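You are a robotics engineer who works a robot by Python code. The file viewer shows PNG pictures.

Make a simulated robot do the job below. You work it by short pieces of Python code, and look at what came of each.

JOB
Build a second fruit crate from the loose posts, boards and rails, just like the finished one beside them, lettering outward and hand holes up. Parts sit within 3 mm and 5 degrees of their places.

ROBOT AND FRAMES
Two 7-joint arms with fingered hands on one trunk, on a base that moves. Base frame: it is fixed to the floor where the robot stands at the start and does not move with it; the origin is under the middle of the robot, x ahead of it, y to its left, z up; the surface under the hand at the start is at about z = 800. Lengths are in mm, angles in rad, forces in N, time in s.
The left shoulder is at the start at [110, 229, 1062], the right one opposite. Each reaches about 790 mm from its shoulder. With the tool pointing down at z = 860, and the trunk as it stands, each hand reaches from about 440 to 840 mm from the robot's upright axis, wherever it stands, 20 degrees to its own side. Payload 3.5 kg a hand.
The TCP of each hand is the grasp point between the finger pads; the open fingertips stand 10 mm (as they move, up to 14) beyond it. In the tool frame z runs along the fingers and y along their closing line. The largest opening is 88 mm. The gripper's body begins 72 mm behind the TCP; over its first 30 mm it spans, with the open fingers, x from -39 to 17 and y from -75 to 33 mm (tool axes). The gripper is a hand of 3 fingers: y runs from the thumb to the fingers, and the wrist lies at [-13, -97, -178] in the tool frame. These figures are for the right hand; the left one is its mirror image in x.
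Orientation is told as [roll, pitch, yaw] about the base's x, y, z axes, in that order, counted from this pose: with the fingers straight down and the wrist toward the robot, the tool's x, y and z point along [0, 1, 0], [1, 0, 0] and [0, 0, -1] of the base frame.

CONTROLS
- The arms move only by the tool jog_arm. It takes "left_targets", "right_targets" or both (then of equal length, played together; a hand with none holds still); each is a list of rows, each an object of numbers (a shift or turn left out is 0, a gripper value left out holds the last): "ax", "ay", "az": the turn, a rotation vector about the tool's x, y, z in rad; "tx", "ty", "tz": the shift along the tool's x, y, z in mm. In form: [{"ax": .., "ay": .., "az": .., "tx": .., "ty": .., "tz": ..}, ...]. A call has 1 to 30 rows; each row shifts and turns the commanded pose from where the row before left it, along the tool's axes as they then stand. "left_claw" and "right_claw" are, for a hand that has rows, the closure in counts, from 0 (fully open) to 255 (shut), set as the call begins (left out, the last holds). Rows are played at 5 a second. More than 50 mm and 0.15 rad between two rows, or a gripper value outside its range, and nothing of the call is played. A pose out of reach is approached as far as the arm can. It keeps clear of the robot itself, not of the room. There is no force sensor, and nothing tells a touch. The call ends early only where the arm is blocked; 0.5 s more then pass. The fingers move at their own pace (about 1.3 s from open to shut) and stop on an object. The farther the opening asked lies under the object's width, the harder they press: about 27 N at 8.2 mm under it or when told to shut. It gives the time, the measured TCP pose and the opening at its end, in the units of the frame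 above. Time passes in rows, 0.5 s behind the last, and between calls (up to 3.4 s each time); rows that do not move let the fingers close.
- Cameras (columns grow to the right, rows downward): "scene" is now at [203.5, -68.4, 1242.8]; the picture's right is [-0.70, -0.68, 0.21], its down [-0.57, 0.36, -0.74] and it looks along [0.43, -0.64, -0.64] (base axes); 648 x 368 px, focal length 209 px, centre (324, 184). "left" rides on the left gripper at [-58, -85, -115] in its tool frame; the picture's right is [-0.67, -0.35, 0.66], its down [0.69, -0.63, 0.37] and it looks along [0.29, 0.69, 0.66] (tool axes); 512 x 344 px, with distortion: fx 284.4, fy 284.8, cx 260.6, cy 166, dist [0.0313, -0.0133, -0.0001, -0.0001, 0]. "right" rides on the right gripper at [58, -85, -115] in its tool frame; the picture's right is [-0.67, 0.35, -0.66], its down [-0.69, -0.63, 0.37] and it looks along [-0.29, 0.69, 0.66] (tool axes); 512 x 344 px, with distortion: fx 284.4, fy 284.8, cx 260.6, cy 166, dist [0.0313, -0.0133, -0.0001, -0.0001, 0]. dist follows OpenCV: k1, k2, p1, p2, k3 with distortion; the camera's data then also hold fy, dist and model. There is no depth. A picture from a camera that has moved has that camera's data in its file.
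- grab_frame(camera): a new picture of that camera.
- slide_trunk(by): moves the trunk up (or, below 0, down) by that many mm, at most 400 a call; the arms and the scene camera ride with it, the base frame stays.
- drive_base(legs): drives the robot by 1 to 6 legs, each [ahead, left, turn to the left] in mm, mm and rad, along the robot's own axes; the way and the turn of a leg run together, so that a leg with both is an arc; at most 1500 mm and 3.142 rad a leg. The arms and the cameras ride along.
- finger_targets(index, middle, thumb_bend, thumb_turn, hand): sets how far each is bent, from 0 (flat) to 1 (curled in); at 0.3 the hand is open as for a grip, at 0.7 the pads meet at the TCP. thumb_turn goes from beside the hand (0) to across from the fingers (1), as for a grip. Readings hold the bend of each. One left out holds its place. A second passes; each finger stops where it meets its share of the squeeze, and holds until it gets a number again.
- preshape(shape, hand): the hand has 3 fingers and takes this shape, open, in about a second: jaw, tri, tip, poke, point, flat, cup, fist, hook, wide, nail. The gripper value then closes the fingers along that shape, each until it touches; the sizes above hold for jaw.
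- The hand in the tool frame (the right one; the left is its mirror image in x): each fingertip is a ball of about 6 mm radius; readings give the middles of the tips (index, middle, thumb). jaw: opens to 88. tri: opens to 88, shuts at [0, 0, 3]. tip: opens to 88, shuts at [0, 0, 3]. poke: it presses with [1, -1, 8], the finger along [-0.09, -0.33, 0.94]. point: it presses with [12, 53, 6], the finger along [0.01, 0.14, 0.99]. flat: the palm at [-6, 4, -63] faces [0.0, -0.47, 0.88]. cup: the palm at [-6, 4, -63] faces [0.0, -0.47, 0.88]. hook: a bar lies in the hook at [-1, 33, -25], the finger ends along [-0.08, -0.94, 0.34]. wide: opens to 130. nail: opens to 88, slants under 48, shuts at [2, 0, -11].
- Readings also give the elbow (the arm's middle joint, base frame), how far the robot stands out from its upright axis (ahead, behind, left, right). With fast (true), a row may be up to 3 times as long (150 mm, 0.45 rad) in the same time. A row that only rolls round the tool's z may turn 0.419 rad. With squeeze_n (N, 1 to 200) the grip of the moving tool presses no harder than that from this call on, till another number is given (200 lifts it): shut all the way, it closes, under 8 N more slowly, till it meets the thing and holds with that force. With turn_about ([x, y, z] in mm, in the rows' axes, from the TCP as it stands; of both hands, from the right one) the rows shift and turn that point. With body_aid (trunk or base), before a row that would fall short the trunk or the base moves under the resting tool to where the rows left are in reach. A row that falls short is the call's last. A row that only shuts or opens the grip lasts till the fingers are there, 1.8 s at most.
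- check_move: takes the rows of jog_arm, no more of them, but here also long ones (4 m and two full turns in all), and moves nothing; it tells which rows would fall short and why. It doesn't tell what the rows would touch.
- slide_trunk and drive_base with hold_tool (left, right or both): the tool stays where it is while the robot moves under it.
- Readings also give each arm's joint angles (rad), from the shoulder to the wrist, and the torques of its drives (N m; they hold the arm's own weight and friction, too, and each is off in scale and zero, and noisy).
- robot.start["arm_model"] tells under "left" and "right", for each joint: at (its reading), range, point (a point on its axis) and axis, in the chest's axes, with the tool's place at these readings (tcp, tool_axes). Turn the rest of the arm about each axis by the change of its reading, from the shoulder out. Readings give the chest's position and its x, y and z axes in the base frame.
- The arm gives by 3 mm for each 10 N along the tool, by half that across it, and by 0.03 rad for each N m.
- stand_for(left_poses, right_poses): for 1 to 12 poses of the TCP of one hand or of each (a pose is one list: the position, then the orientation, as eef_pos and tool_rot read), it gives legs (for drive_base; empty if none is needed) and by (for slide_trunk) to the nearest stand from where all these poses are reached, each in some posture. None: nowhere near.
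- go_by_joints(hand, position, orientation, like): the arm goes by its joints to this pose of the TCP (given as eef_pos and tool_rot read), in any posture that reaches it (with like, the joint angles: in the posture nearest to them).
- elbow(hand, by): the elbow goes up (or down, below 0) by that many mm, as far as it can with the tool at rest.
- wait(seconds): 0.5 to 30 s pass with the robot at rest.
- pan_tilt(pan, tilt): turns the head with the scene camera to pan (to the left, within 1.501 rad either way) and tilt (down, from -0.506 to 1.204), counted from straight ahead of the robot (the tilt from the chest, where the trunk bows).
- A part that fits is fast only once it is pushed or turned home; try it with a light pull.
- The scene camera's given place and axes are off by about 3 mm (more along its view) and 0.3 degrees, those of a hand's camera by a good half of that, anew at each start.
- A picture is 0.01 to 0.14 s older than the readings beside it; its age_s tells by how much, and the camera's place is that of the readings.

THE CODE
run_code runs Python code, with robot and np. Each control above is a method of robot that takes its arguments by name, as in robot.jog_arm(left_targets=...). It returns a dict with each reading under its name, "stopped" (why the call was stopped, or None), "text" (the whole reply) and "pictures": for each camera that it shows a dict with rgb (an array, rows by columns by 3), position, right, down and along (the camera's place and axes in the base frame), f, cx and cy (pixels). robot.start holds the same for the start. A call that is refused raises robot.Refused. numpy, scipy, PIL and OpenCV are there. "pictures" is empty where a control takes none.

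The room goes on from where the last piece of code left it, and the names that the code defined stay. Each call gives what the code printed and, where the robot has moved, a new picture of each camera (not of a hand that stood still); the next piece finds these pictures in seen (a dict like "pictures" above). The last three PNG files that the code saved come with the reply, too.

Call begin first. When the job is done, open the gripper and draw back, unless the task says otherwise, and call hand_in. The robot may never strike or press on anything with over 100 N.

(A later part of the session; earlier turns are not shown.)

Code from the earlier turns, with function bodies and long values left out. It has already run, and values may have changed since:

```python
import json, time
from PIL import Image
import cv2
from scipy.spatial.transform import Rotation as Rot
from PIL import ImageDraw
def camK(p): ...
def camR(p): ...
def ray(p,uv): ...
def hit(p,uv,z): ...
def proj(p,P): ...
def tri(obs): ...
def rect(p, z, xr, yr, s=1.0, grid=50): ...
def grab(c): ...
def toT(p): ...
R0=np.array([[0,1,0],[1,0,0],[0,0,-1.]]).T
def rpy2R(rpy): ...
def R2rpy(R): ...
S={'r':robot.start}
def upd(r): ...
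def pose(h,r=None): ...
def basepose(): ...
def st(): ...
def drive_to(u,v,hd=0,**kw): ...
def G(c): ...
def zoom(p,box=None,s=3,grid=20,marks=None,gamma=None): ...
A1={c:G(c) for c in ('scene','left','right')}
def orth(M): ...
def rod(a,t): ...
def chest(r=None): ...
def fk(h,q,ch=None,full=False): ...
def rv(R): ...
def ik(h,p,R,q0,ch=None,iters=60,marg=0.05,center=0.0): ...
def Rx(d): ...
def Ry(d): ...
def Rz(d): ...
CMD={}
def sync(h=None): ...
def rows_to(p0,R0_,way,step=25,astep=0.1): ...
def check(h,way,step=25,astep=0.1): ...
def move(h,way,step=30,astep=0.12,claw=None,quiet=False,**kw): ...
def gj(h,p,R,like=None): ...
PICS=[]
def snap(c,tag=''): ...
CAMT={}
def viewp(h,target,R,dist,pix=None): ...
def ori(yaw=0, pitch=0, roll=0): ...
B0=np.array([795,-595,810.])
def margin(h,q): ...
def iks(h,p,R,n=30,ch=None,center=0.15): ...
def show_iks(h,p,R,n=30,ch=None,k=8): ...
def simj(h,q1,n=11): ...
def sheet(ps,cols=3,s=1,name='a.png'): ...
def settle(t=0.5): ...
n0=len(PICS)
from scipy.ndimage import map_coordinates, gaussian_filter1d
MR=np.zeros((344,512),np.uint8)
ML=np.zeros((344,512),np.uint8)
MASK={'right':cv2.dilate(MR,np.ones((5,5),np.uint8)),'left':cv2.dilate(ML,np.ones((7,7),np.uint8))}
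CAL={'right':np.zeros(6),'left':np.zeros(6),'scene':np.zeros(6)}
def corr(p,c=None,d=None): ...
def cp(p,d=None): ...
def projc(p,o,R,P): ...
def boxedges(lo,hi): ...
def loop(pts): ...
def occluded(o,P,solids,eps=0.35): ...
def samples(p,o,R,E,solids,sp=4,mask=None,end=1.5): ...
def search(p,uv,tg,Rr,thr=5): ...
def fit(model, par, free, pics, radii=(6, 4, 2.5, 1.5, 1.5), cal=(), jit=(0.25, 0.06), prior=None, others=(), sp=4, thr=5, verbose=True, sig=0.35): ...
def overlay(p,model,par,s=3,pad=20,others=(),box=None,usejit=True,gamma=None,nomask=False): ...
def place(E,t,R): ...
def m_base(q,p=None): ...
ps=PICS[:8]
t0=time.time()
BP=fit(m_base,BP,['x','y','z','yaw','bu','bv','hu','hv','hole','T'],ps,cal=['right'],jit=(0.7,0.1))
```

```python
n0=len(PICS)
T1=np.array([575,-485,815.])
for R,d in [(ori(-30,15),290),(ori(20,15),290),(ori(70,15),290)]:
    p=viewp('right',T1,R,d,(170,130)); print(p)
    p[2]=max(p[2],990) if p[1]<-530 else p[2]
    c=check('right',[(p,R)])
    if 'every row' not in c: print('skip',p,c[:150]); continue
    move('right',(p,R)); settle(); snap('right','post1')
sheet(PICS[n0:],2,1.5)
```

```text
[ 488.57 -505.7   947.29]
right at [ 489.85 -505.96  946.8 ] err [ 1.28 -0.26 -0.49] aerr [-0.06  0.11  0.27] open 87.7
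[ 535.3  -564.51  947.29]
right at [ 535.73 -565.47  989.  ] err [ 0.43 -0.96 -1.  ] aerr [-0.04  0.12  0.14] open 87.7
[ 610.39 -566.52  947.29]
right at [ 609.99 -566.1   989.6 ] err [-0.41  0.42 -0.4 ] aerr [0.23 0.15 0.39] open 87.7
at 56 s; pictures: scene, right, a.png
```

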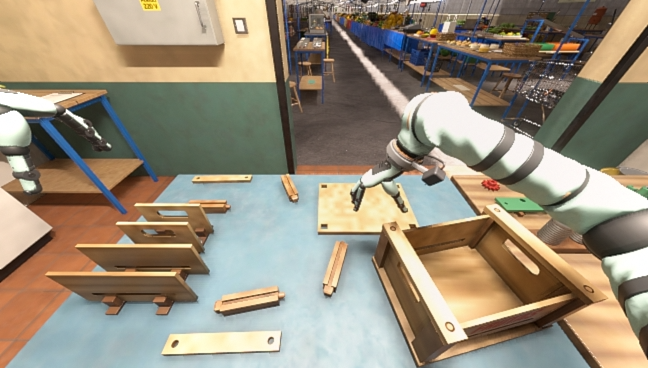

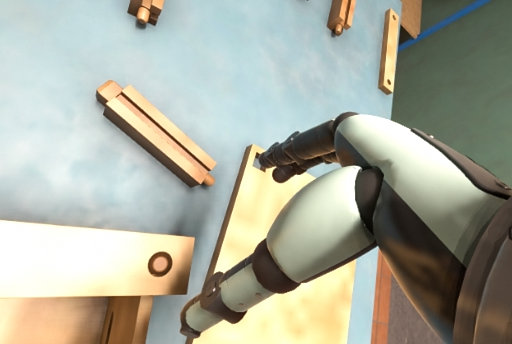

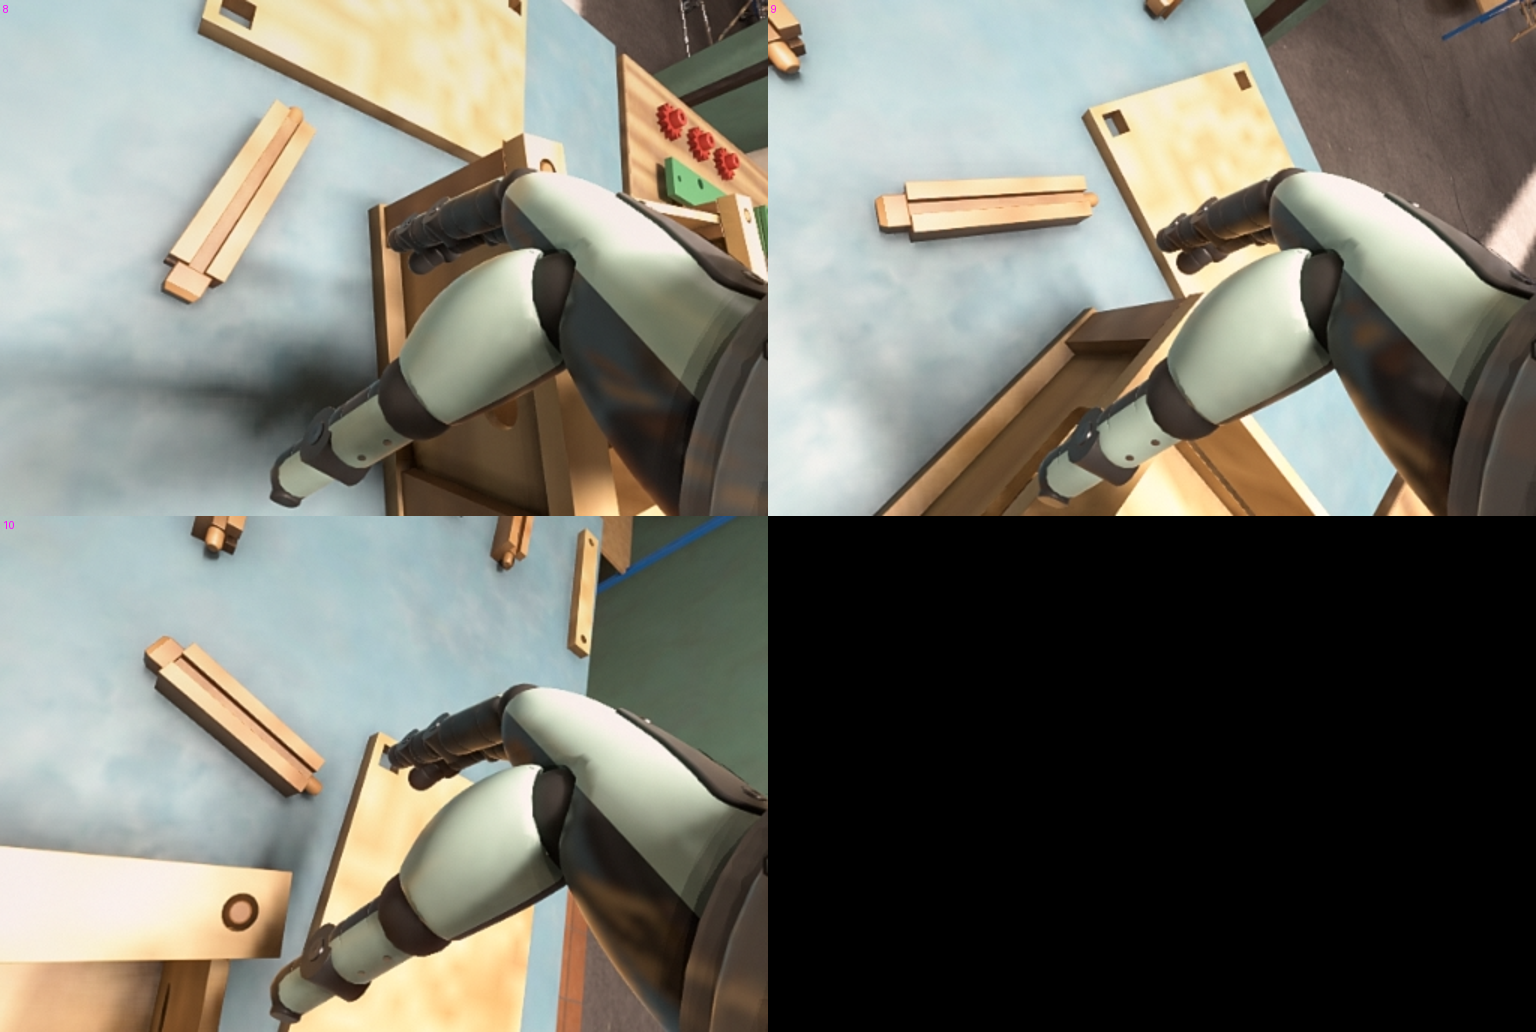

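```python
sheet([zoom(PICS[8],(95,55,225,210),5),zoom(PICS[9],(60,100,230,175),5),zoom(PICS[10],(85,70,225,195),5),zoom(PICS[4],(155,0,245,50),9)],2)
print('tenon end',tri([(PICS[8],(118,197)),(PICS[9],(74,142)),(PICS[10],(103,86))]))
print('peg end',tri([(PICS[8],(198,73)),(PICS[9],(219,133)),(PICS[10],(213,182))]))
print('crate peg',tri([(PICS[0],(104,278)),(PICS[10],(160,264))]))
s=A1['scene']; s['cam']='scene'; A1['right']['cam']='right'; A1['left']['cam']='left'
print(tri([(s,(464.5,158.5)),(A1['right'],(207,53)),(PICS[0],(104,278))]))
print(tri([(s,(545.5,232.5)),(A1['right'],(149.5,145))]))
print(hit(s,(565.5,144.5),946))
```

```text
tenon end (array([ 506.63, -456.19,  815.1 ]), [[0.3, -0.6], [-1.0, 0.8], [0.7, -0.1]])
peg end (array([ 649.89, -502.07,  812.8 ]), [[0.4, 0.1], [-0.5, -0.3], [0.2, 0.3]])
crate peg (array([ 588.42, -600.1 ,  942.89]), [[1.4, -1.0], [-1.4, -1.0]])
(array([ 584.11, -597.82,  954.58]), [[-0.6, 1.0], [1.8, -1.0], [-0.9, 0.9]])
(array([ 401.53, -635.55,  957.14]), [[0.1, 1.0], [1.1, -1.0]])
[ 653.72 -878.01  946.  ]
at 56 s; pictures: a.png
```

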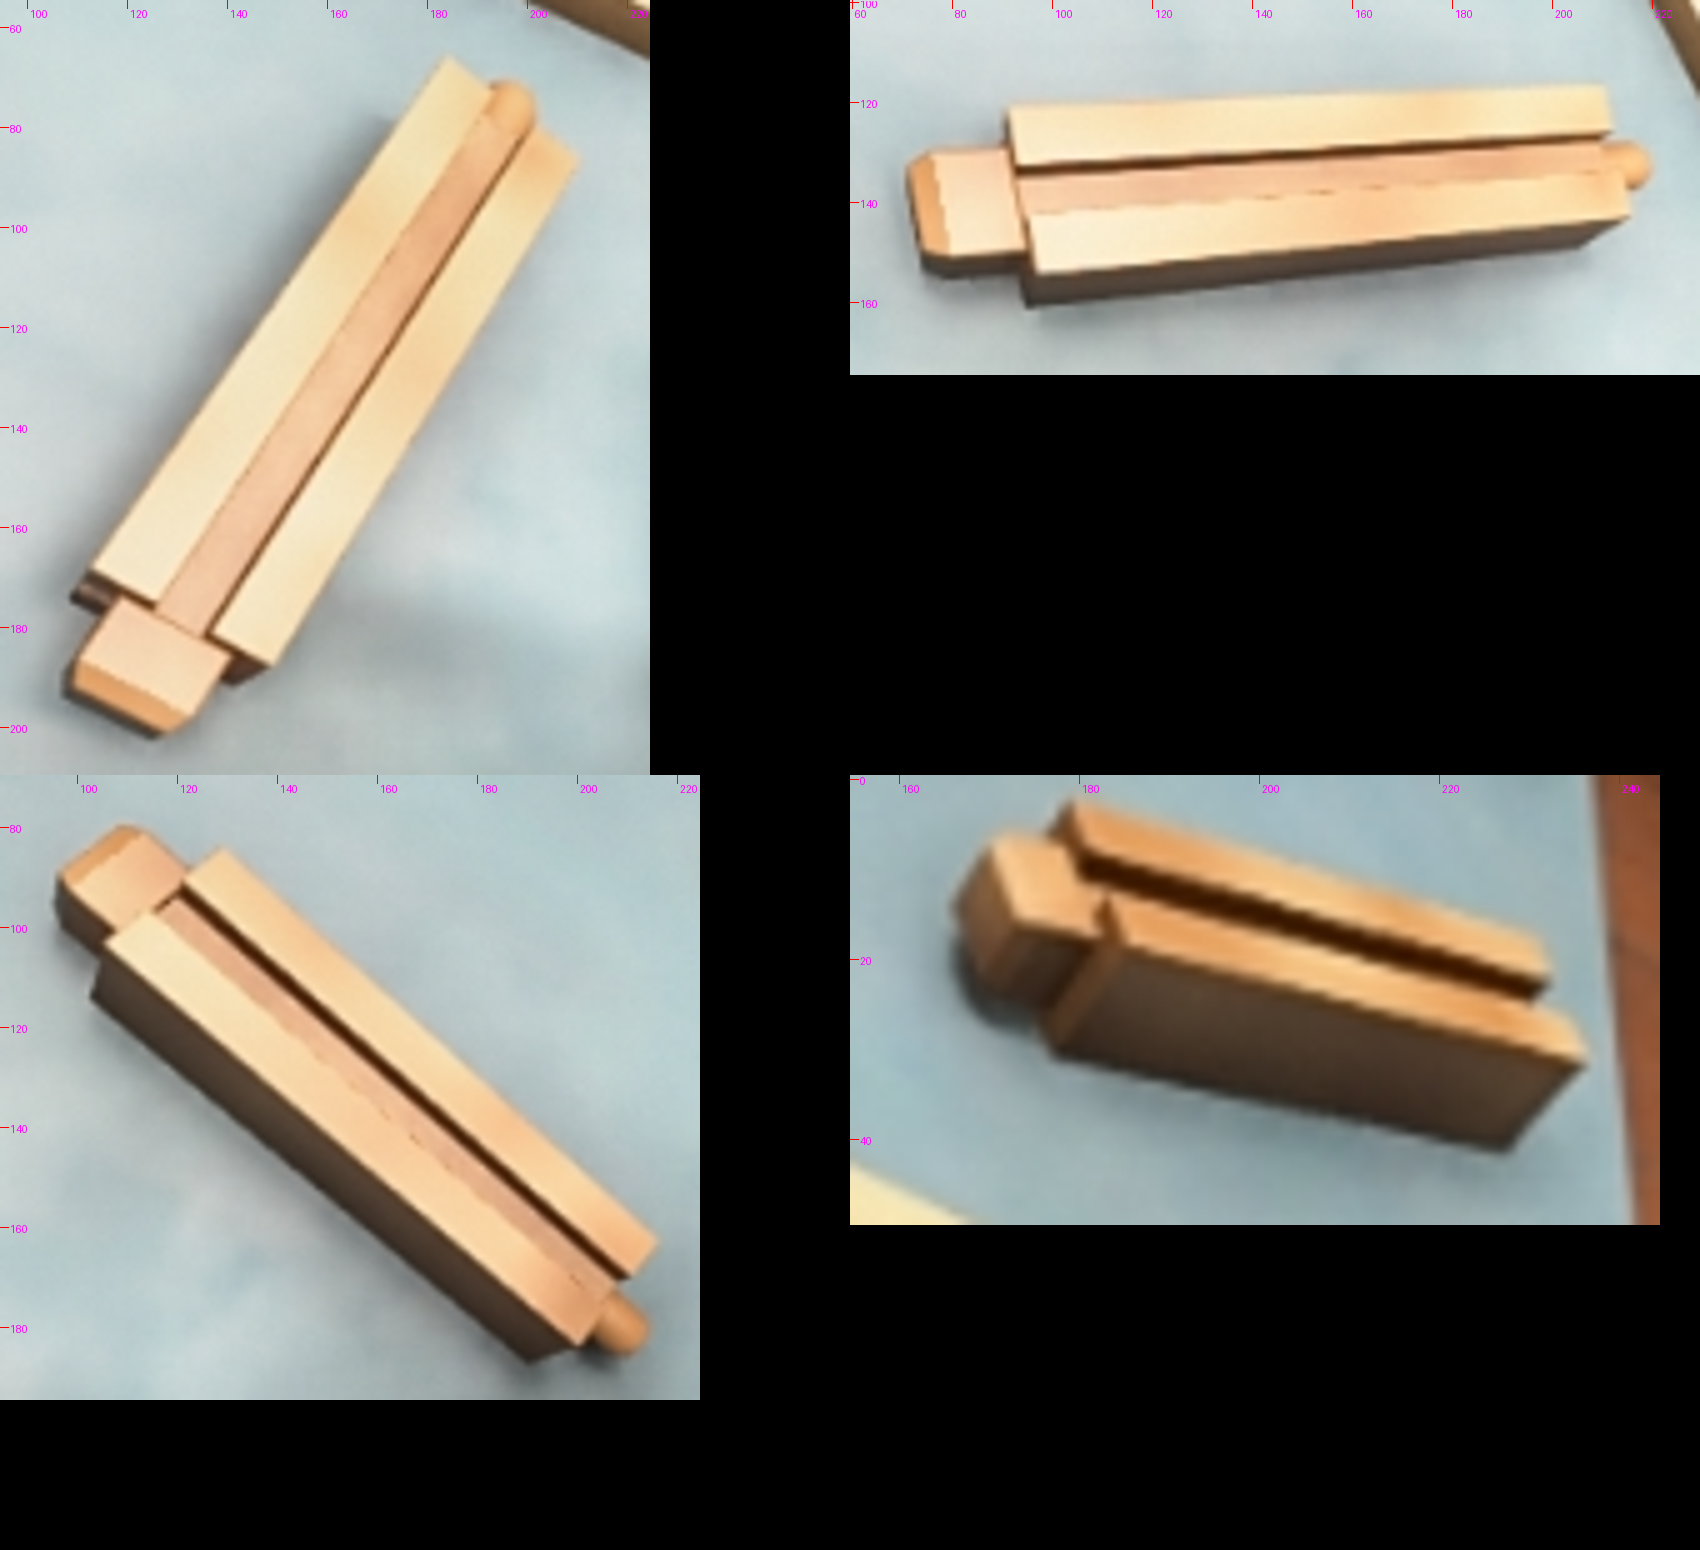

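```python
PD=dict(W=30,L=120,gw=9,gd=7,tw=20,tl=16,ch=3.5,chs=2,pd=12,pl=15)
def post_geom(q,o_local=None):
    w=q['W']/2;L=q['L'];g=q['gw']/2;d=q['gd'];t=q['tw']/2;tl=q['tl'];c=q['ch'];cs=q['chs']
    prof=[(-w,-w),(w,-w),(w,-g),(w-d,-g),(w-d,g),(w,g),(w,w),(g,w),(g,w-d),(-g,w-d),(-g,w),(-w,w)]
    E=loop([(x,y,0) for x,y in prof])+loop([(x,y,L) for x,y in prof])+[np.array([(x,y,0),(x,y,L)],float) for x,y in prof]
    sq=((-1,-1),(1,-1),(1,1),(-1,1))
    E+=loop([(i*t,j*t,-tl+c) for i,j in sq])+loop([(i*(t-cs),j*(t-cs),-tl) for i,j in sq])
    E+=[np.array([(i*t,j*t,0),(i*t,j*t,-tl+c)],float) for i,j in sq]
    E+=[np.array([(i*t,j*t,-tl+c),(i*(t-cs),j*(t-cs),-tl)],float) for i,j in sq]
    r=q['pd']/2
    if o_local is not None:
        a=np.arctan2(o_local[1],o_local[0]); b=np.arccos(min(1,r/np.hypot(*o_local[:2])))
        for s in (-1,1):
            x,y=r*np.cos(a+s*b),r*np.sin(a+s*b); E.append(np.array([(x,y,L),(x,y,L+q['pl']-5)]))
    B=[((-w,-w,0),(w-d,w-d,L)),((-w,-w,0),(w,-g,L)),((-w,-w,0),(-g,w,L)),((g,g,0),(w,w,L)),((-t,-t,-tl+c),(t,t,1)),((-t+cs,-t+cs,-tl),(t-cs,t-cs,0)),((-r*.7,-r*.7,L-1),(r*.7,r*.7,L+q['pl']-2))]
    return E,B
def getTR(q,pre=''):
    R=Rot.from_rotvec(np.radians([q.get(pre+'rx',0),q.get(pre+'ry',0),q.get(pre+'rz',0)])).as_matrix()@q[pre+'R']
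    return np.array([q[pre+'x'],q[pre+'y'],q[pre+'z']]),R
def setTR(t,R,pre=''):
    return {pre+'x':t[0],pre+'y':t[1],pre+'z':t[2],pre+'R':R,pre+'rx':0,pre+'ry':0,pre+'rz':0}
def m_post(q,p=None,pre=''):
    t,R=getTR(q,pre)
    E,B=post_geom(q,None if p is None else (p['position']-t)@R)
    return place(E,t,R),[(t,R,B)]
m_post.perpic=True
def lyingR(yaw,side):
    z=np.array([np.cos(np.radians(yaw)),np.sin(np.radians(yaw)),0]); up=np.array([0,0,1.]); left=np.cross(up,z)
    return np.array([left,up,z]).T if side=='left' else np.array([up,-left,z]).T
q=dict(PD,**setTR([521,-461,812],lyingR(-17.8,'left')))
ps=PICS[8:11]
q=fit(m_post,q,['x','y','z','rz','L','W'],ps,radii=(5,3,2),jit=(0.7,0.1))
q=fit(m_post,q,['x','y','z','rz','L','W','gw','gd','tw','tl','ch','chs','pd'],ps,radii=(2.5,2,1.5,1.2),jit=(0.7,0.1),sp=2.5,prior=dict(ch=1,chs=1,pd=1,tl=2))
POST1=q
sheet([overlay(p,m_post,q,s=750,pad=8) for p in ps],2)
```

```text
n 748 med|r| 0.12 inl 0.91 x=521.45(0.52) y=-461.51(0.56) z=814.91(1.45) rz=0.05(0.08) L=119.16(0.64) W=31.40(0.17)
n 1348 med|r| 0.09 inl 0.99 x=521.72(0.54) y=-460.91(0.59) z=811.43(1.97) rz=0.07(0.07) L=120.63(0.79) W=31.75(0.22) gw=9.81(0.09) gd=0.04(0.07) tw=19.54(0.25) tl=16.31(0.19) ch=4.03(0.17) chs=1.42(0.34) pd=12.10(0.81)
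at 56 s; pictures: a.png
```

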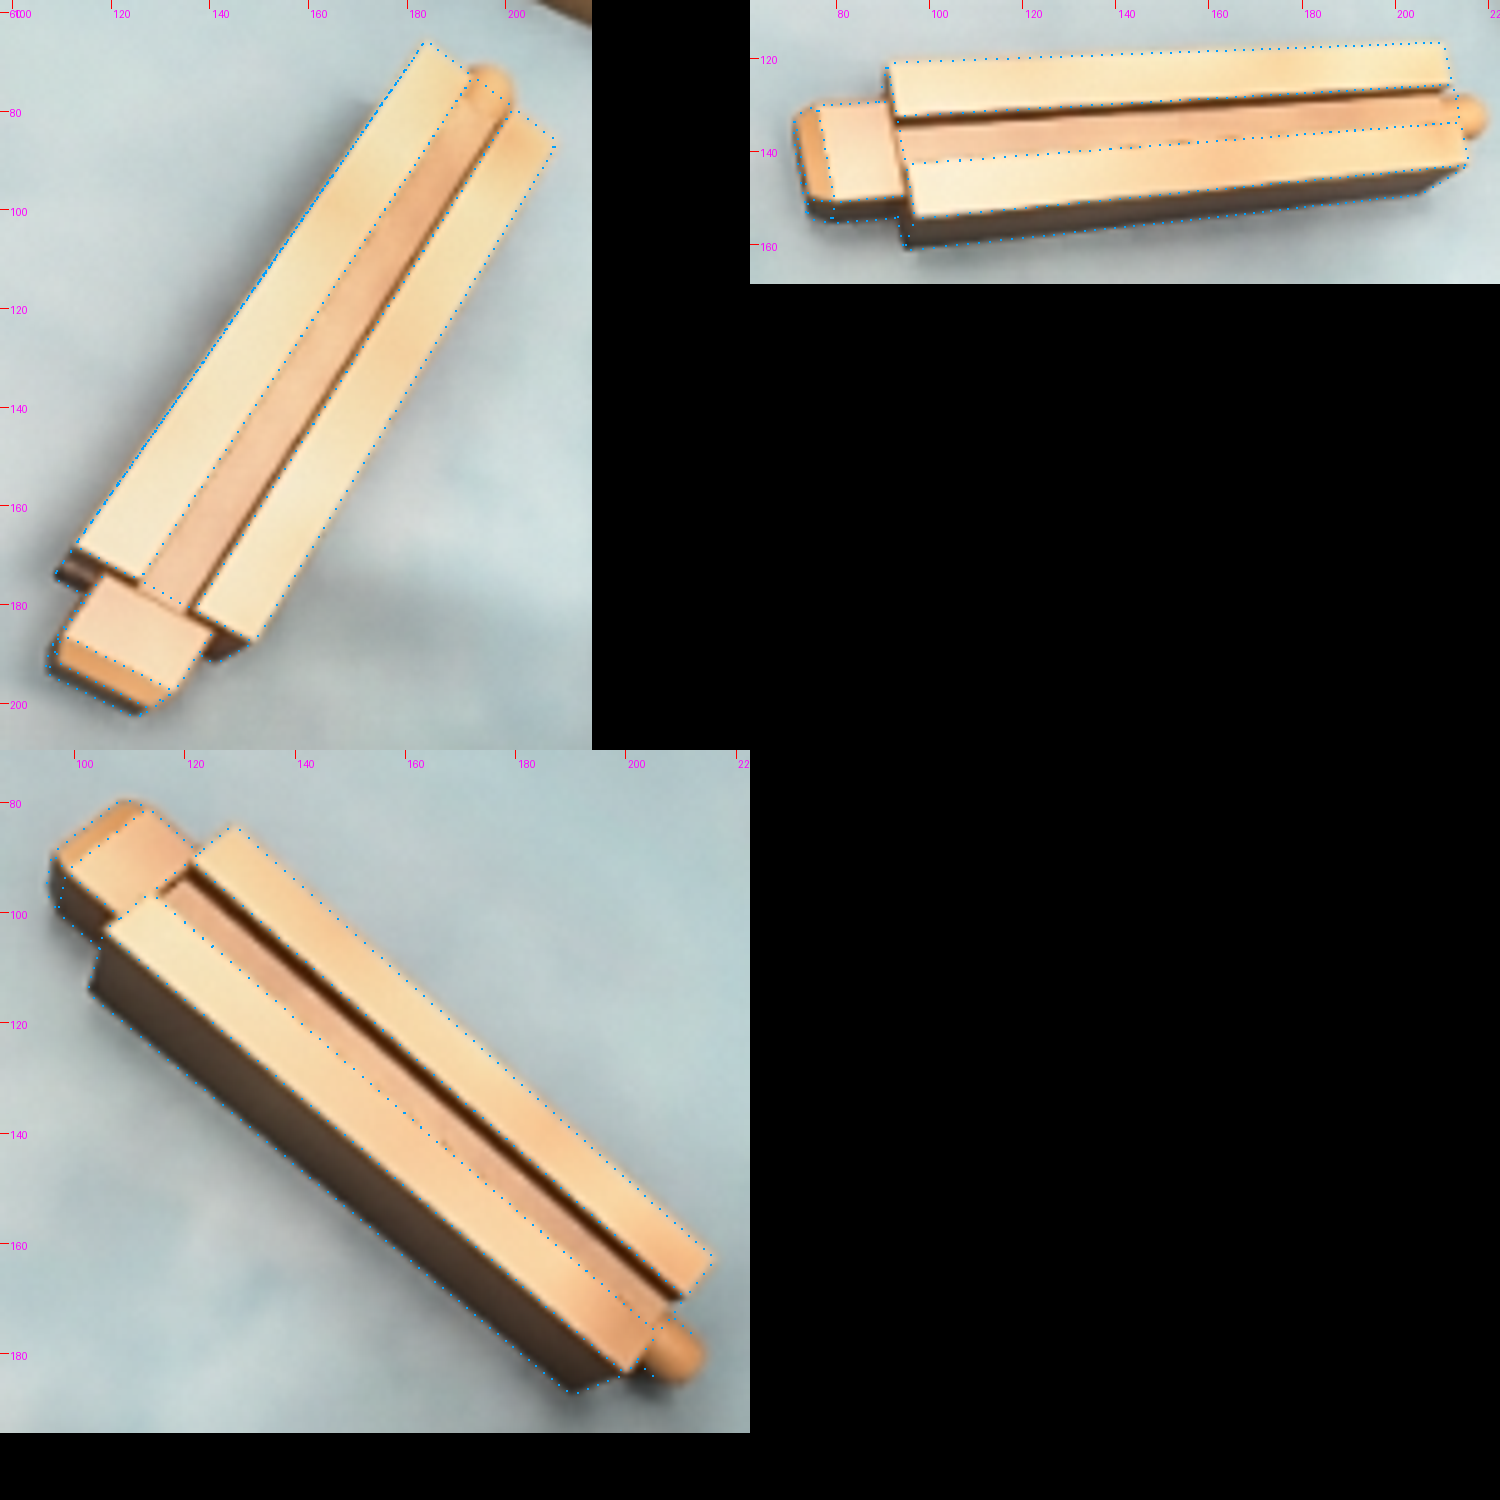

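```python
for gd in (7,8,9):
    q=dict(POST1,gd=gd,chs=2)
    q=fit(m_post,q,['x','y','z','rz','L','W','gw','gd','tw','tl','ch','chs','pd'],PICS[8:11],radii=(1,1,1),jit=(0.7,0.1),sp=2.5,prior=dict(ch=1,chs=1,pd=1,tl=2))
ZT=797.0
OBS={}
def setbox(name,c,half,yaw=0,R=None): OBS[name]=(np.array(c,float),Rz(yaw) if R is None else R,np.array(half,float))
setbox('table',(675,-402,ZT-15),(310,548,15))
setbox('table2',(675,-1500,ZT+40),(310,500,90))
setbox('crate',(519.7,-747.6,873),(113,153,76),11.6)
setbox('plate',(795,-581.5,805.5),(112,152.5,8.5))
setbox('boards',(620,-40,858),(130,126,61))
def hand_spheres(h,op=88):
    o=op/2+6
    Sx=[(5,o,2,7),(-9,o,3,7),(0,-o,1,7),(8,o*.6+22,-24,10),(-12,o*.6+22,-24,10),(8,o*.2+30,-50,12),(-12,o*.2+30,-50,12),(0,-o*.6-17,-22,10),(0,-o*.2-32,-48,14),
        (-8,8,-82,27),(-10,-30,-90,32),(-12,-55,-118,38),(-13,-78,-150,44),(-13,-97,-178,50),(58,-85,-115,32)]
    Sx=np.array(Sx,float)
    if h=='left': Sx[:,0]*=-1
    return Sx
SN=['idx','mid','thumb','f1','f2','f3','f4','t1','t2','palm','palm2','body','body2','wrist','cam']
def boxdist(P,b):
    c,R,hf=b; d=np.abs((P-c)@R)-hf
    return np.linalg.norm(np.maximum(d,0),axis=1)+np.minimum(d.max(1),0)
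def clear(h,p,R,q=None,op=88,skip=(),ch=None,tips=True):
    Sx=hand_spheres(h,op); P=Sx[:,:3]@R.T+p; r=Sx[:,3]; nm=list(SN)
    if not tips: P=P[3:];r=r[3:];nm=nm[3:]
    if q is not None:
        pts=fk(h,q,ch,True)[2]; ex=[pts[3]+(pts[5]-pts[3])*s for s in (0,.2,.4,.6,.8)]+[pts[2]+(pts[3]-pts[2])*.5]
        P=np.vstack([P,ex]); r=np.r_[r,[62,55,52,50,50,60]]; nm+=['elbow','fa1','fa2','fa3','fa4','ua']
    best=(1e9,'','')
    for k,b in OBS.items():
        if k in skip: continue
        d=boxdist(P,b)-r; i=d.argmin()
        if d[i]<best[0]: best=(round(float(d[i]),1),nm[i],k)
    return best
def sim(h,way,op=88,skip=(),q0=None,start=None,ch=None,tips=True,verbose=True):
    if isinstance(way,tuple): way=[way]
    _,poses=rows_to(*(start or CMD[h]),way,25,0.12)
    q=np.array(S['r'][h+'_joint angles'] if q0 is None else q0); worst=(1e9,);mm=9;em=0
    for p,R in poses:
        q,e=ik(h,p,R,q,ch,iters=15); c=clear(h,p,R,q,op,skip,ch,tips)
        if c[0]<worst[0]: worst=c+(p.round(),)
        mm=min(mm,margin(h,q).min()); em=max(em,e)
    if verbose: print('sim clear',worst,'margin %.2f err %.3f'%(mm,em),'q',q)
    return worst[0],mm,em,q
def go(h,way,minclear=15,op=88,skip=(),**kw):
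    if isinstance(way,tuple): way=[way]
    way=[(np.array(p,float),R) for p,R in way]
    c=sim(h,way,op,skip,verbose=False)
    if c[0]<minclear: sim(h,way,op,skip); raise RuntimeError('too close')
    t=check(h,way)
    if 'every row' not in t: raise RuntimeError(t[:400])
    ok=move(h,way,**kw)
    if not ok: raise RuntimeError('move ended short')
for p in PICS[8:11]: print(clear('right',*p['tool'],p['read']['right_joint angles']))
st()
```

```text
n 1171 med|r| 0.09 inl 0.95 x=521.69(0.54) y=-460.95(0.59) z=811.51(1.98) rz=0.08(0.07) L=120.63(0.79) W=31.79(0.22) gw=9.78(0.11) gd=8.14(0.29) tw=19.52(0.25) tl=16.31(0.19) ch=4.06(0.17) chs=1.51(0.35) pd=12.32(0.71)
n 1170 med|r| 0.09 inl 0.95 x=521.70(0.54) y=-460.96(0.59) z=811.51(1.98) rz=0.08(0.07) L=120.63(0.79) W=31.79(0.22) gw=9.78(0.11) gd=8.14(0.29) tw=19.52(0.25) tl=16.31(0.19) ch=4.06(0.17) chs=1.51(0.35) pd=12.32(0.71)
n 1170 med|r| 0.09 inl 0.95 x=521.70(0.54) y=-460.96(0.59) z=811.51(1.98) rz=0.08(0.07) L=120.63(0.79) W=31.79(0.22) gw=9.78(0.11) gd=8.14(0.29) tw=19.52(0.25) tl=16.31(0.19) ch=4.06(0.17) chs=1.51(0.35) pd=12.32(0.71)
(34.1, 'f2', 'crate')
(24.5, 'mid', 'crate')
(45.4, 'thumb', 'crate')
left [ 534.94 -104.11 1152.4 ] rpy [-0.06  0.17 -0.89] open 87.7 q [ 2.34  1.95 -1.54  2.13  2.25 -1.71  1.2 ] elb [ 224.68   67.93 1220.9 ]
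right [ 611.32 -566.23  989.5 ] rpy [ 0.11 14.9  70.22] open 87.7 q [ 1.44  0.94 -0.82  1.78  2.18 -1.83  0.47] elb [ 456.83 -849.08 1096.9 ]
base (array([ 112.9 , -454.85]), np.float64(-0.006480857081190783)) out [547.0, 260.0, 592.0, 467.0] trunk [-184.0, 270.0] chest [ 145.65 -450.31 1103.2 ] t 56.3
at 56 s; pictures: none, as the robot has not moved
```

```python
PD=dict(W=31.8,L=120.3,gw=9.8,gd=8,tw=19.6,tl=16.2,ch=4,chs=1.6,pd=12,pl=15)
n0=len(PICS)
def survey(h,items,tag,minclear=20):
    for T,R,d,pix in items:
        p=viewp(h,T,R,d,pix)
        try: go(h,(p,R),minclear,quiet=True)
        except RuntimeError as e: print('skip',p,e); continue
        settle(); snap(h,tag)
survey('right',[((480,-290,815),ori(70,15),340,(160,130)),((470,-280,815),ori(0,15),340,(160,130)),((860,-330,815),ori(0,5),300,(170,130)),((860,-330,815),ori(40,0),300,(170,130))],'misc')
sheet(PICS[n0:],2,1.5)
```

```text
at 68 s; pictures: scene, right, a.png
```

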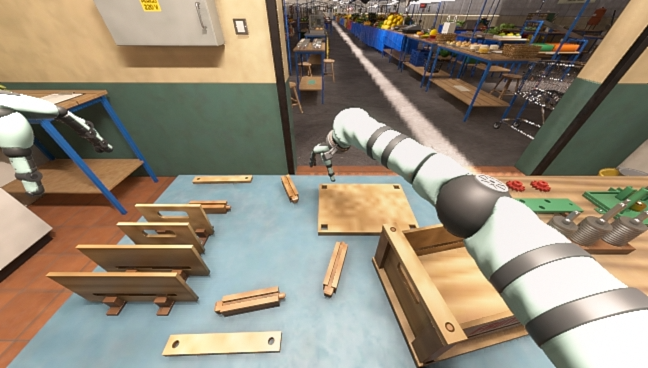

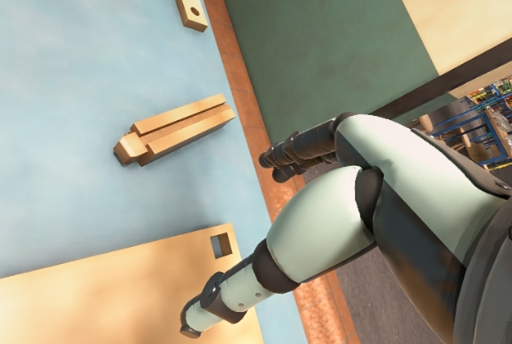

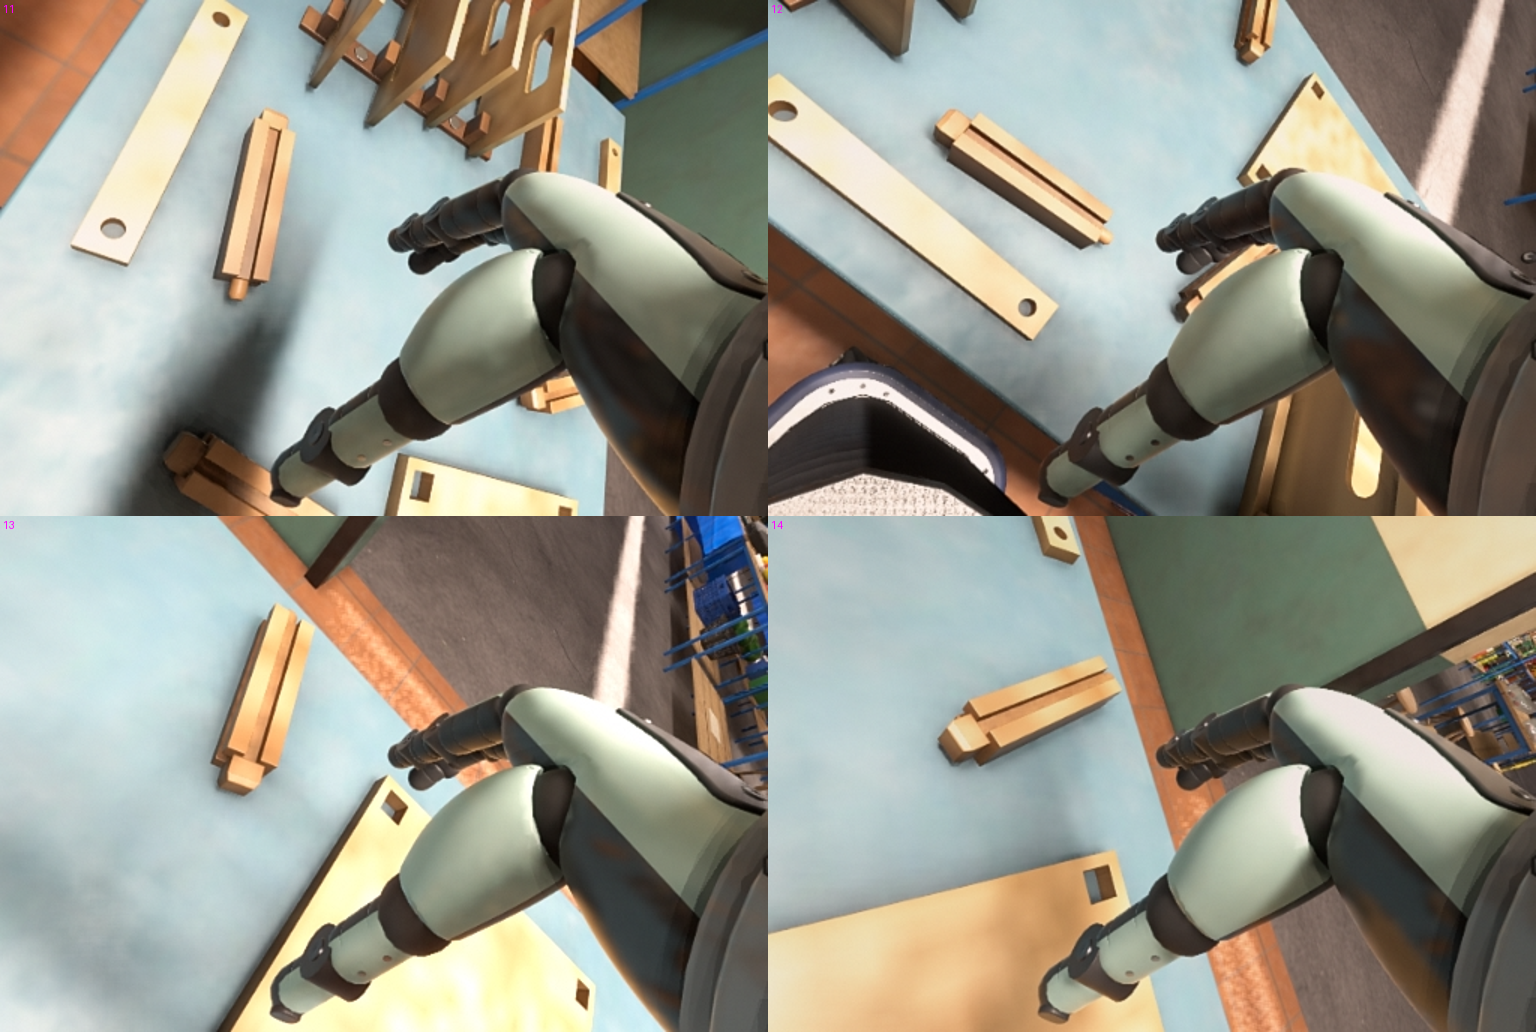

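```python
RPARK=(np.array([600,-750,1120.]),R0)
go('right',RPARK)
n0=len(PICS)
survey('left',[((600,-40,860),ori(0,0),400,(370,140)),((640,-40,860),ori(-50,15),400,(370,140)),((850,-60,820),ori(-30,15),380,(370,140)),((850,-60,820),ori(20,15),380,(370,140)),((620,-40,860),ori(50,25),380,(370,140))],'boards')
sheet(PICS[n0:],2,1.5)
st()
```

```text
right at [ 602.21 -748.72 1119.3 ] err [ 2.21  1.28 -0.7 ] aerr [-0.11 -0.06  0.14] open 87.7
skip [ 816.73   40.99 1043.8 ] left hand would fall short: row 1 (row 1: the arm is stretched; short by 122.0 mm and 0.227 rad; no clear posture reaches the last pose from here; it does with the base 200.0 mm ahead and 0.0 to the left; with body_aid the robot looks for a place from which the rows are in reach)
left fingertips at the last pose, as now bent (base frame): [[804.0, -293.0, 1030.0], [815.0, -285.0, 1029.0], [747.0, 
left [ 540.31  -24.07 1094.1 ] rpy [-0.17 24.81 50.16] open 87.8 q [ 2.53  1.84 -2.04  1.81  2.46 -2.09  1.97] elb [ 253.1    58.06 1231.4 ]
right [ 600.2 -749.6 1119.6] rpy [-0.11 -0.06  0.14] open 87.7 q [ 1.81  1.68 -1.1   2.04  2.06 -1.64  1.33] elb [ 300.09 -952.53 1219.  ]
base (array([ 112.9 , -454.85]), np.float64(-0.006480857081190783)) out [552.0, 260.0, 581.0, 572.0] trunk [-184.0, 270.0] chest [ 144.52 -450.43 1105.1 ] t 83.2
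at 83 s; pictures: scene, right, left, a.png
```

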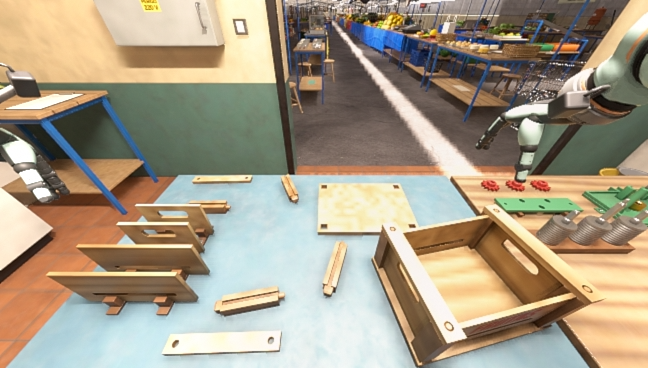

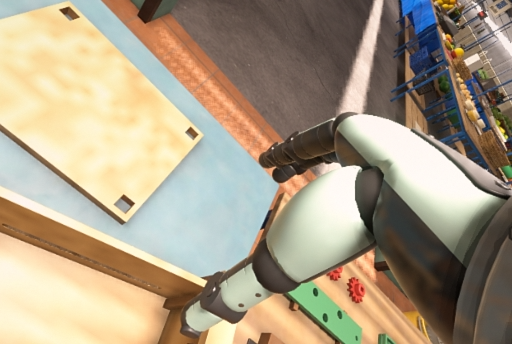

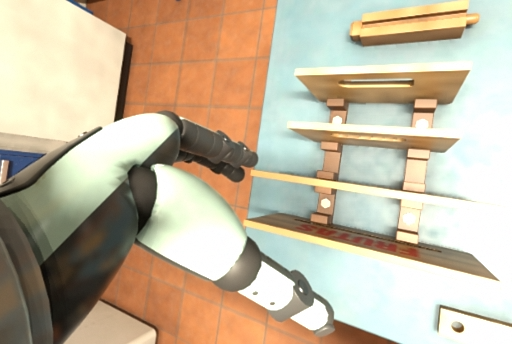

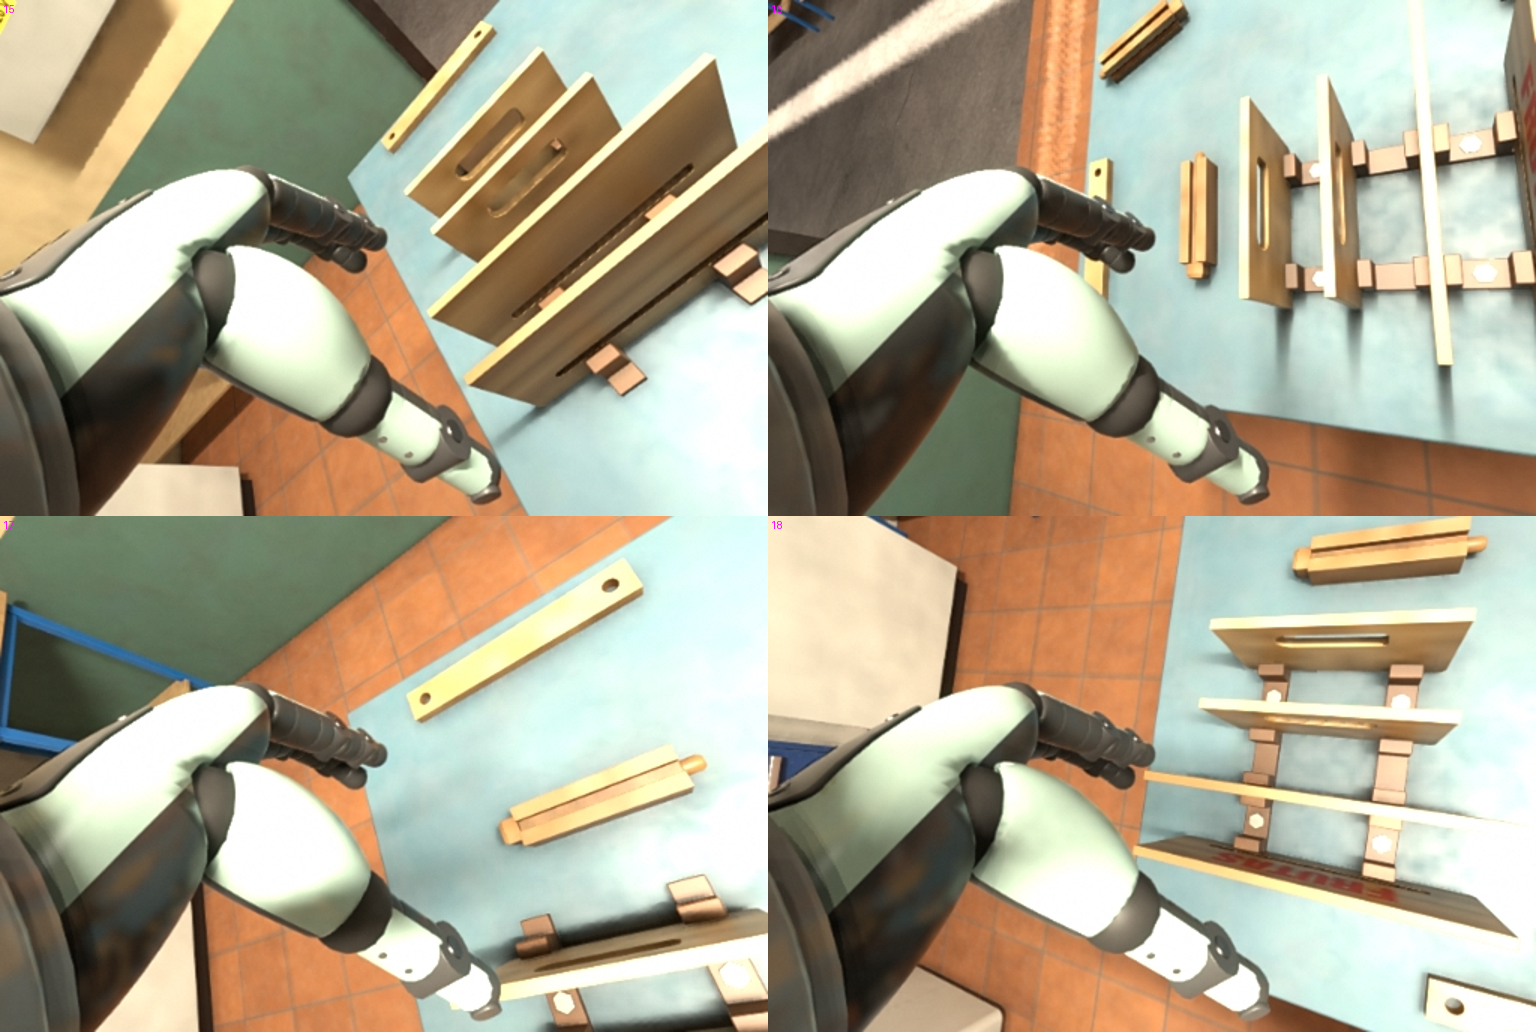

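```python
n0=len(PICS)
for way in [(np.array([480,-80,1080.]),ori(-30,0)),(np.array([430,-150,1000.]),ori(-100,0))]:
    go('left',way)
settle(); snap('left','body')
go('left',(np.array([480,-200,1080.]),ori(-50,10)))
survey('left',[(B0,ori(-50,10),420,(370,140)),(B0,ori(-10,10),400,(370,140)),(B0,ori(25,15),420,(370,140))],'baseL')
sheet(PICS[n0:],2,1.5)
st()
```

```text
left at [ 479.84  -81.13 1079.7 ] err [-0.16 -1.13 -0.3 ] aerr [ 0.05 -0.03  0.18] open 87.8
left at [ 431.78 -150.13  997.9 ] err [ 1.78 -0.13 -2.1 ] aerr [ 0.09 -0.13  0.22] open 87.8
left at [ 481.58 -201.18 1079.6 ] err [ 1.58 -1.18 -0.4 ] aerr [ 0.13 -0.11  0.21] open 87.8
left [ 682.71 -568.6  1071.1 ] rpy [ 0.23 14.78 25.41] open 87.8 q [ 2.21  0.13 -1.43  0.66  2.27 -2.03  2.1 ] elb [ 461.07 -349.48 1221.3 ]
right [ 599.87 -750.15 1119.  ] rpy [-0.   -0.06  0.14] open 87.7 q [ 1.79  1.68 -1.07  2.04  2.07 -1.66  1.35] elb [ 300.43 -949.5  1216.1 ]
base (array([ 112.9 , -454.85]), np.float64(-0.006480857081190783)) out [632.0, 260.0, 308.0, 574.0] trunk [-185.0, 270.0] chest [ 146.39 -453.35 1104.9 ] t 101.3
at 101 s; pictures: scene, left, a.png
```

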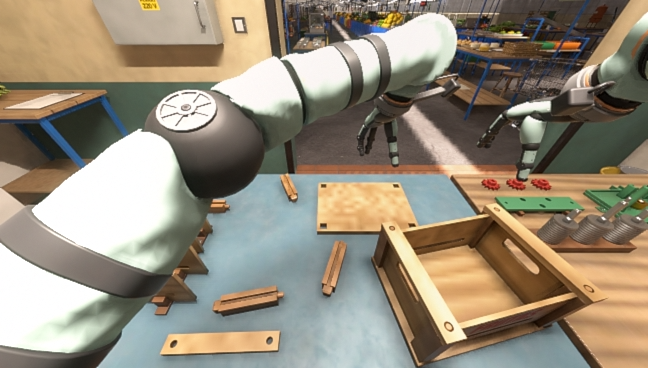

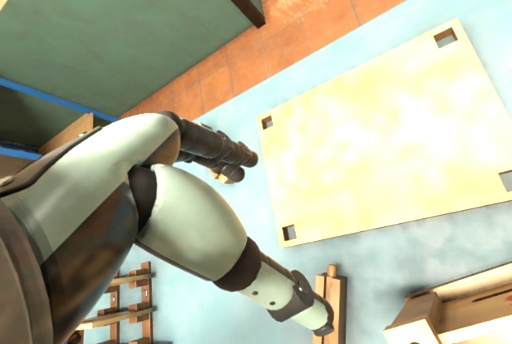

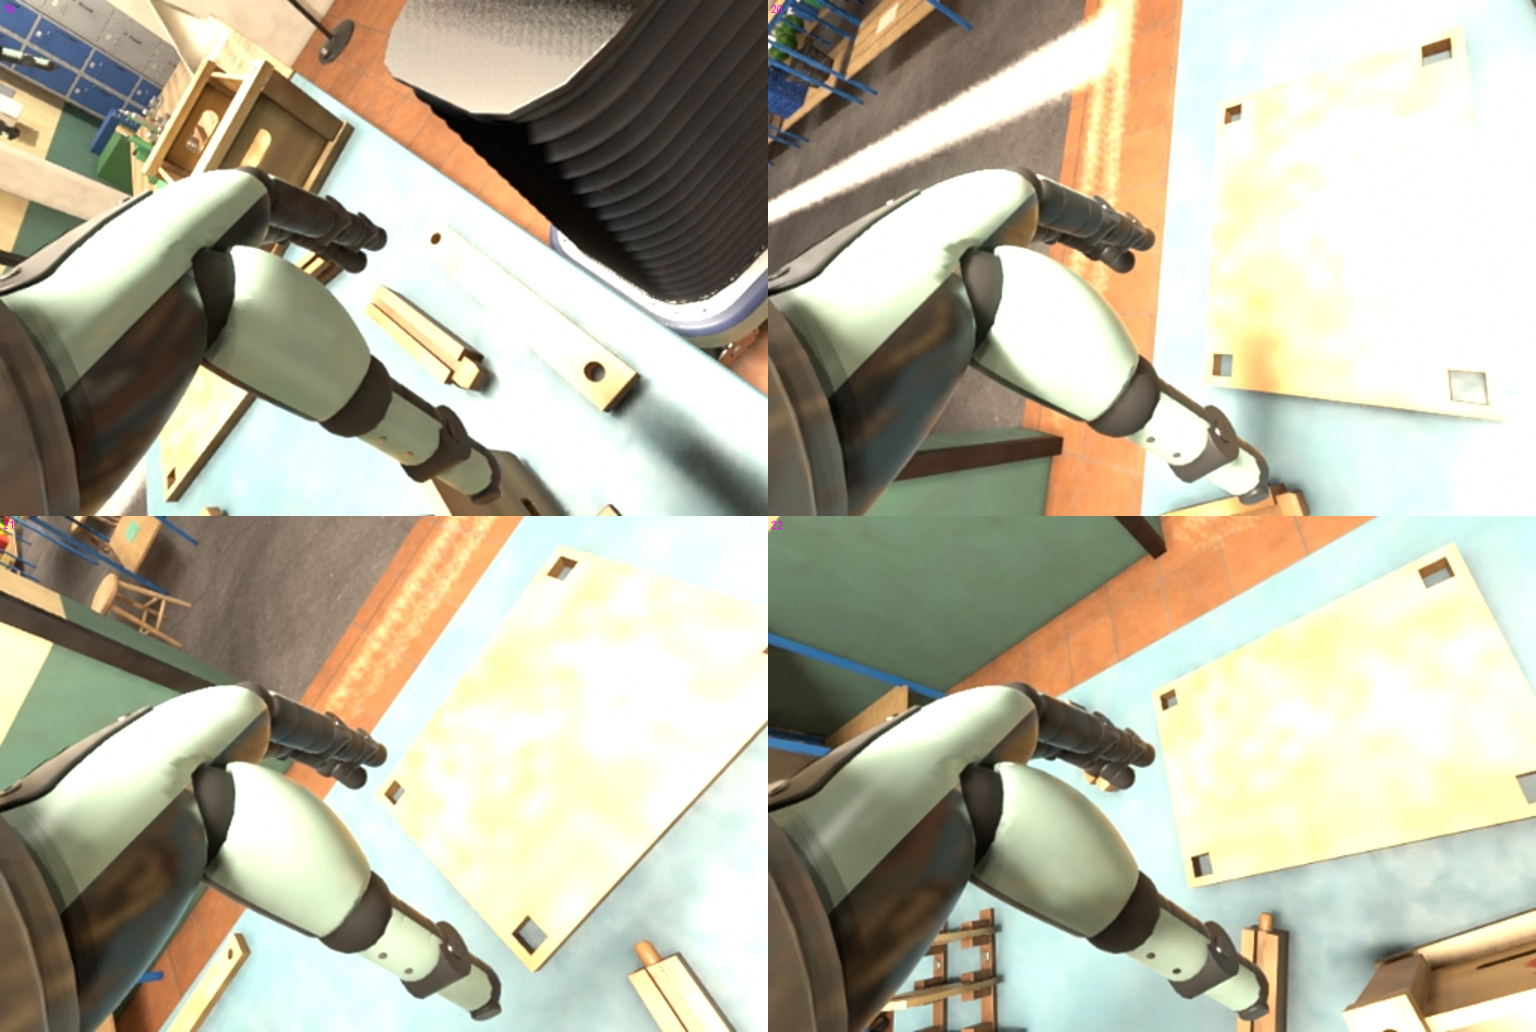

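```python
go('left',(np.array([480,-150,1080.]),ori(-30,0)))
go('left',(np.array([340,-70,1000.]),ori(-100,0)))
settle(); pb=snap('left','body')
L=[[(u,-455+dv,z) for dv in np.linspace(-100,100,5)] for u in (250,300,350) for z in (800,)]+[[(u,-355,z) for z in np.linspace(300,1000,15)] for u in (200,250,300)]
zoom(pb,None,2.5,marks=L).save('a.png')
print(pb['position'])
```

```text
left at [ 482.9  -149.36 1079.8 ] err [ 2.9   0.64 -0.2 ] aerr [-0.38 -0.31  0.35] open 87.8
Traceback (most recent call last):
  File "code24", line 3, in <module>
    go('left',(np.array([340,-70,1000.]),ori(-100,0)))
    ~~^^^^^^^^^^^^^^^^^^^^^^^^^^^^^^^^^^^^^^^^^^^^^^^^
  File "code20", line 52, in go
    if 'every row' not in t: raise RuntimeError(t[:400])
                             ^^^^^^^^^^^^^^^^^^^^^^^^^^^
RuntimeError: left hand would fall short: row 1 (row 1: joint 5 at its end (1 is at the shoulder); short by 50.0 mm and 0.349 rad; another posture of the arm reaches the last pose; with body_aid the robot looks for a place from which the rows are in reach)
left fingertips at the last pose, as now bent (base frame): [[264.0, -227.0, 998.0], [275.0, -235.0, 997.0], [319.0, -144.0, 999.0]]
at 105 s; pictures: scene, left
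```

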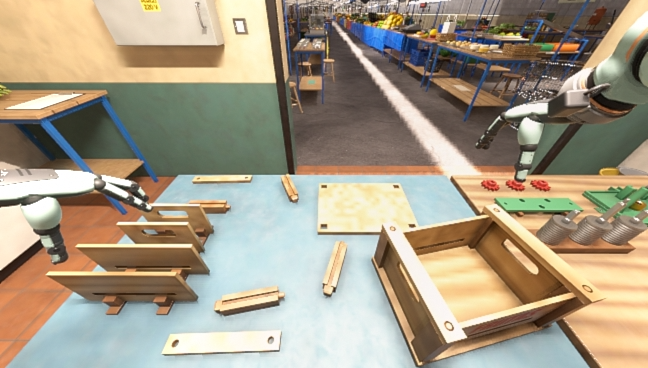

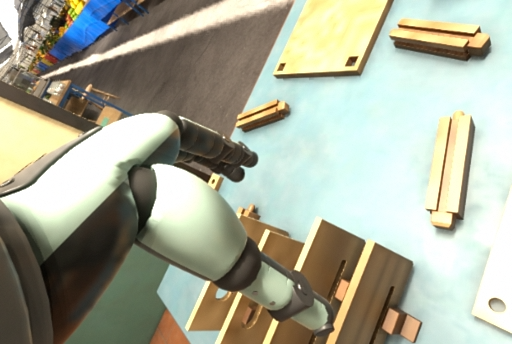

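```python
snap('left','misc')
for p,R in [((350,-120,1000.),ori(-90,-15)),((370,-120,1000.),ori(-85,-20)),((390,-140,1000.),ori(-80,-20))]:
    try:
        go('left',(np.array(p),R)); break
    except RuntimeError as e: print(str(e)[:120])
settle(); pb=snap('left','body')
L=[[(u,-355,z) for z in np.linspace(300,1000,15)] for u in (200,250,300)]+[[(u,-355,800) for u in (200,365)]]
zoom(pb,None,2.5,marks=L).save('a.png')
print(pb['position'])
```

```text
left hand would fall short: row 1 (row 1: joint 2, 5 at its end (1 is at the shoulder); short by 34.0 mm and 0.244 rad; 
left hand would fall short: row 1 (row 1: joint 2, 5 at its end (1 is at the shoulder); short by 27.0 mm and 0.192 rad; 
left at [ 392.36 -140.63  999.2 ] err [ 2.36 -0.63 -0.8 ] aerr [ 0.43 -0.09  0.16] open 87.8
[ 314.19  -33.53 1078.9 ]
at 108 s; pictures: scene, left, a.png
```

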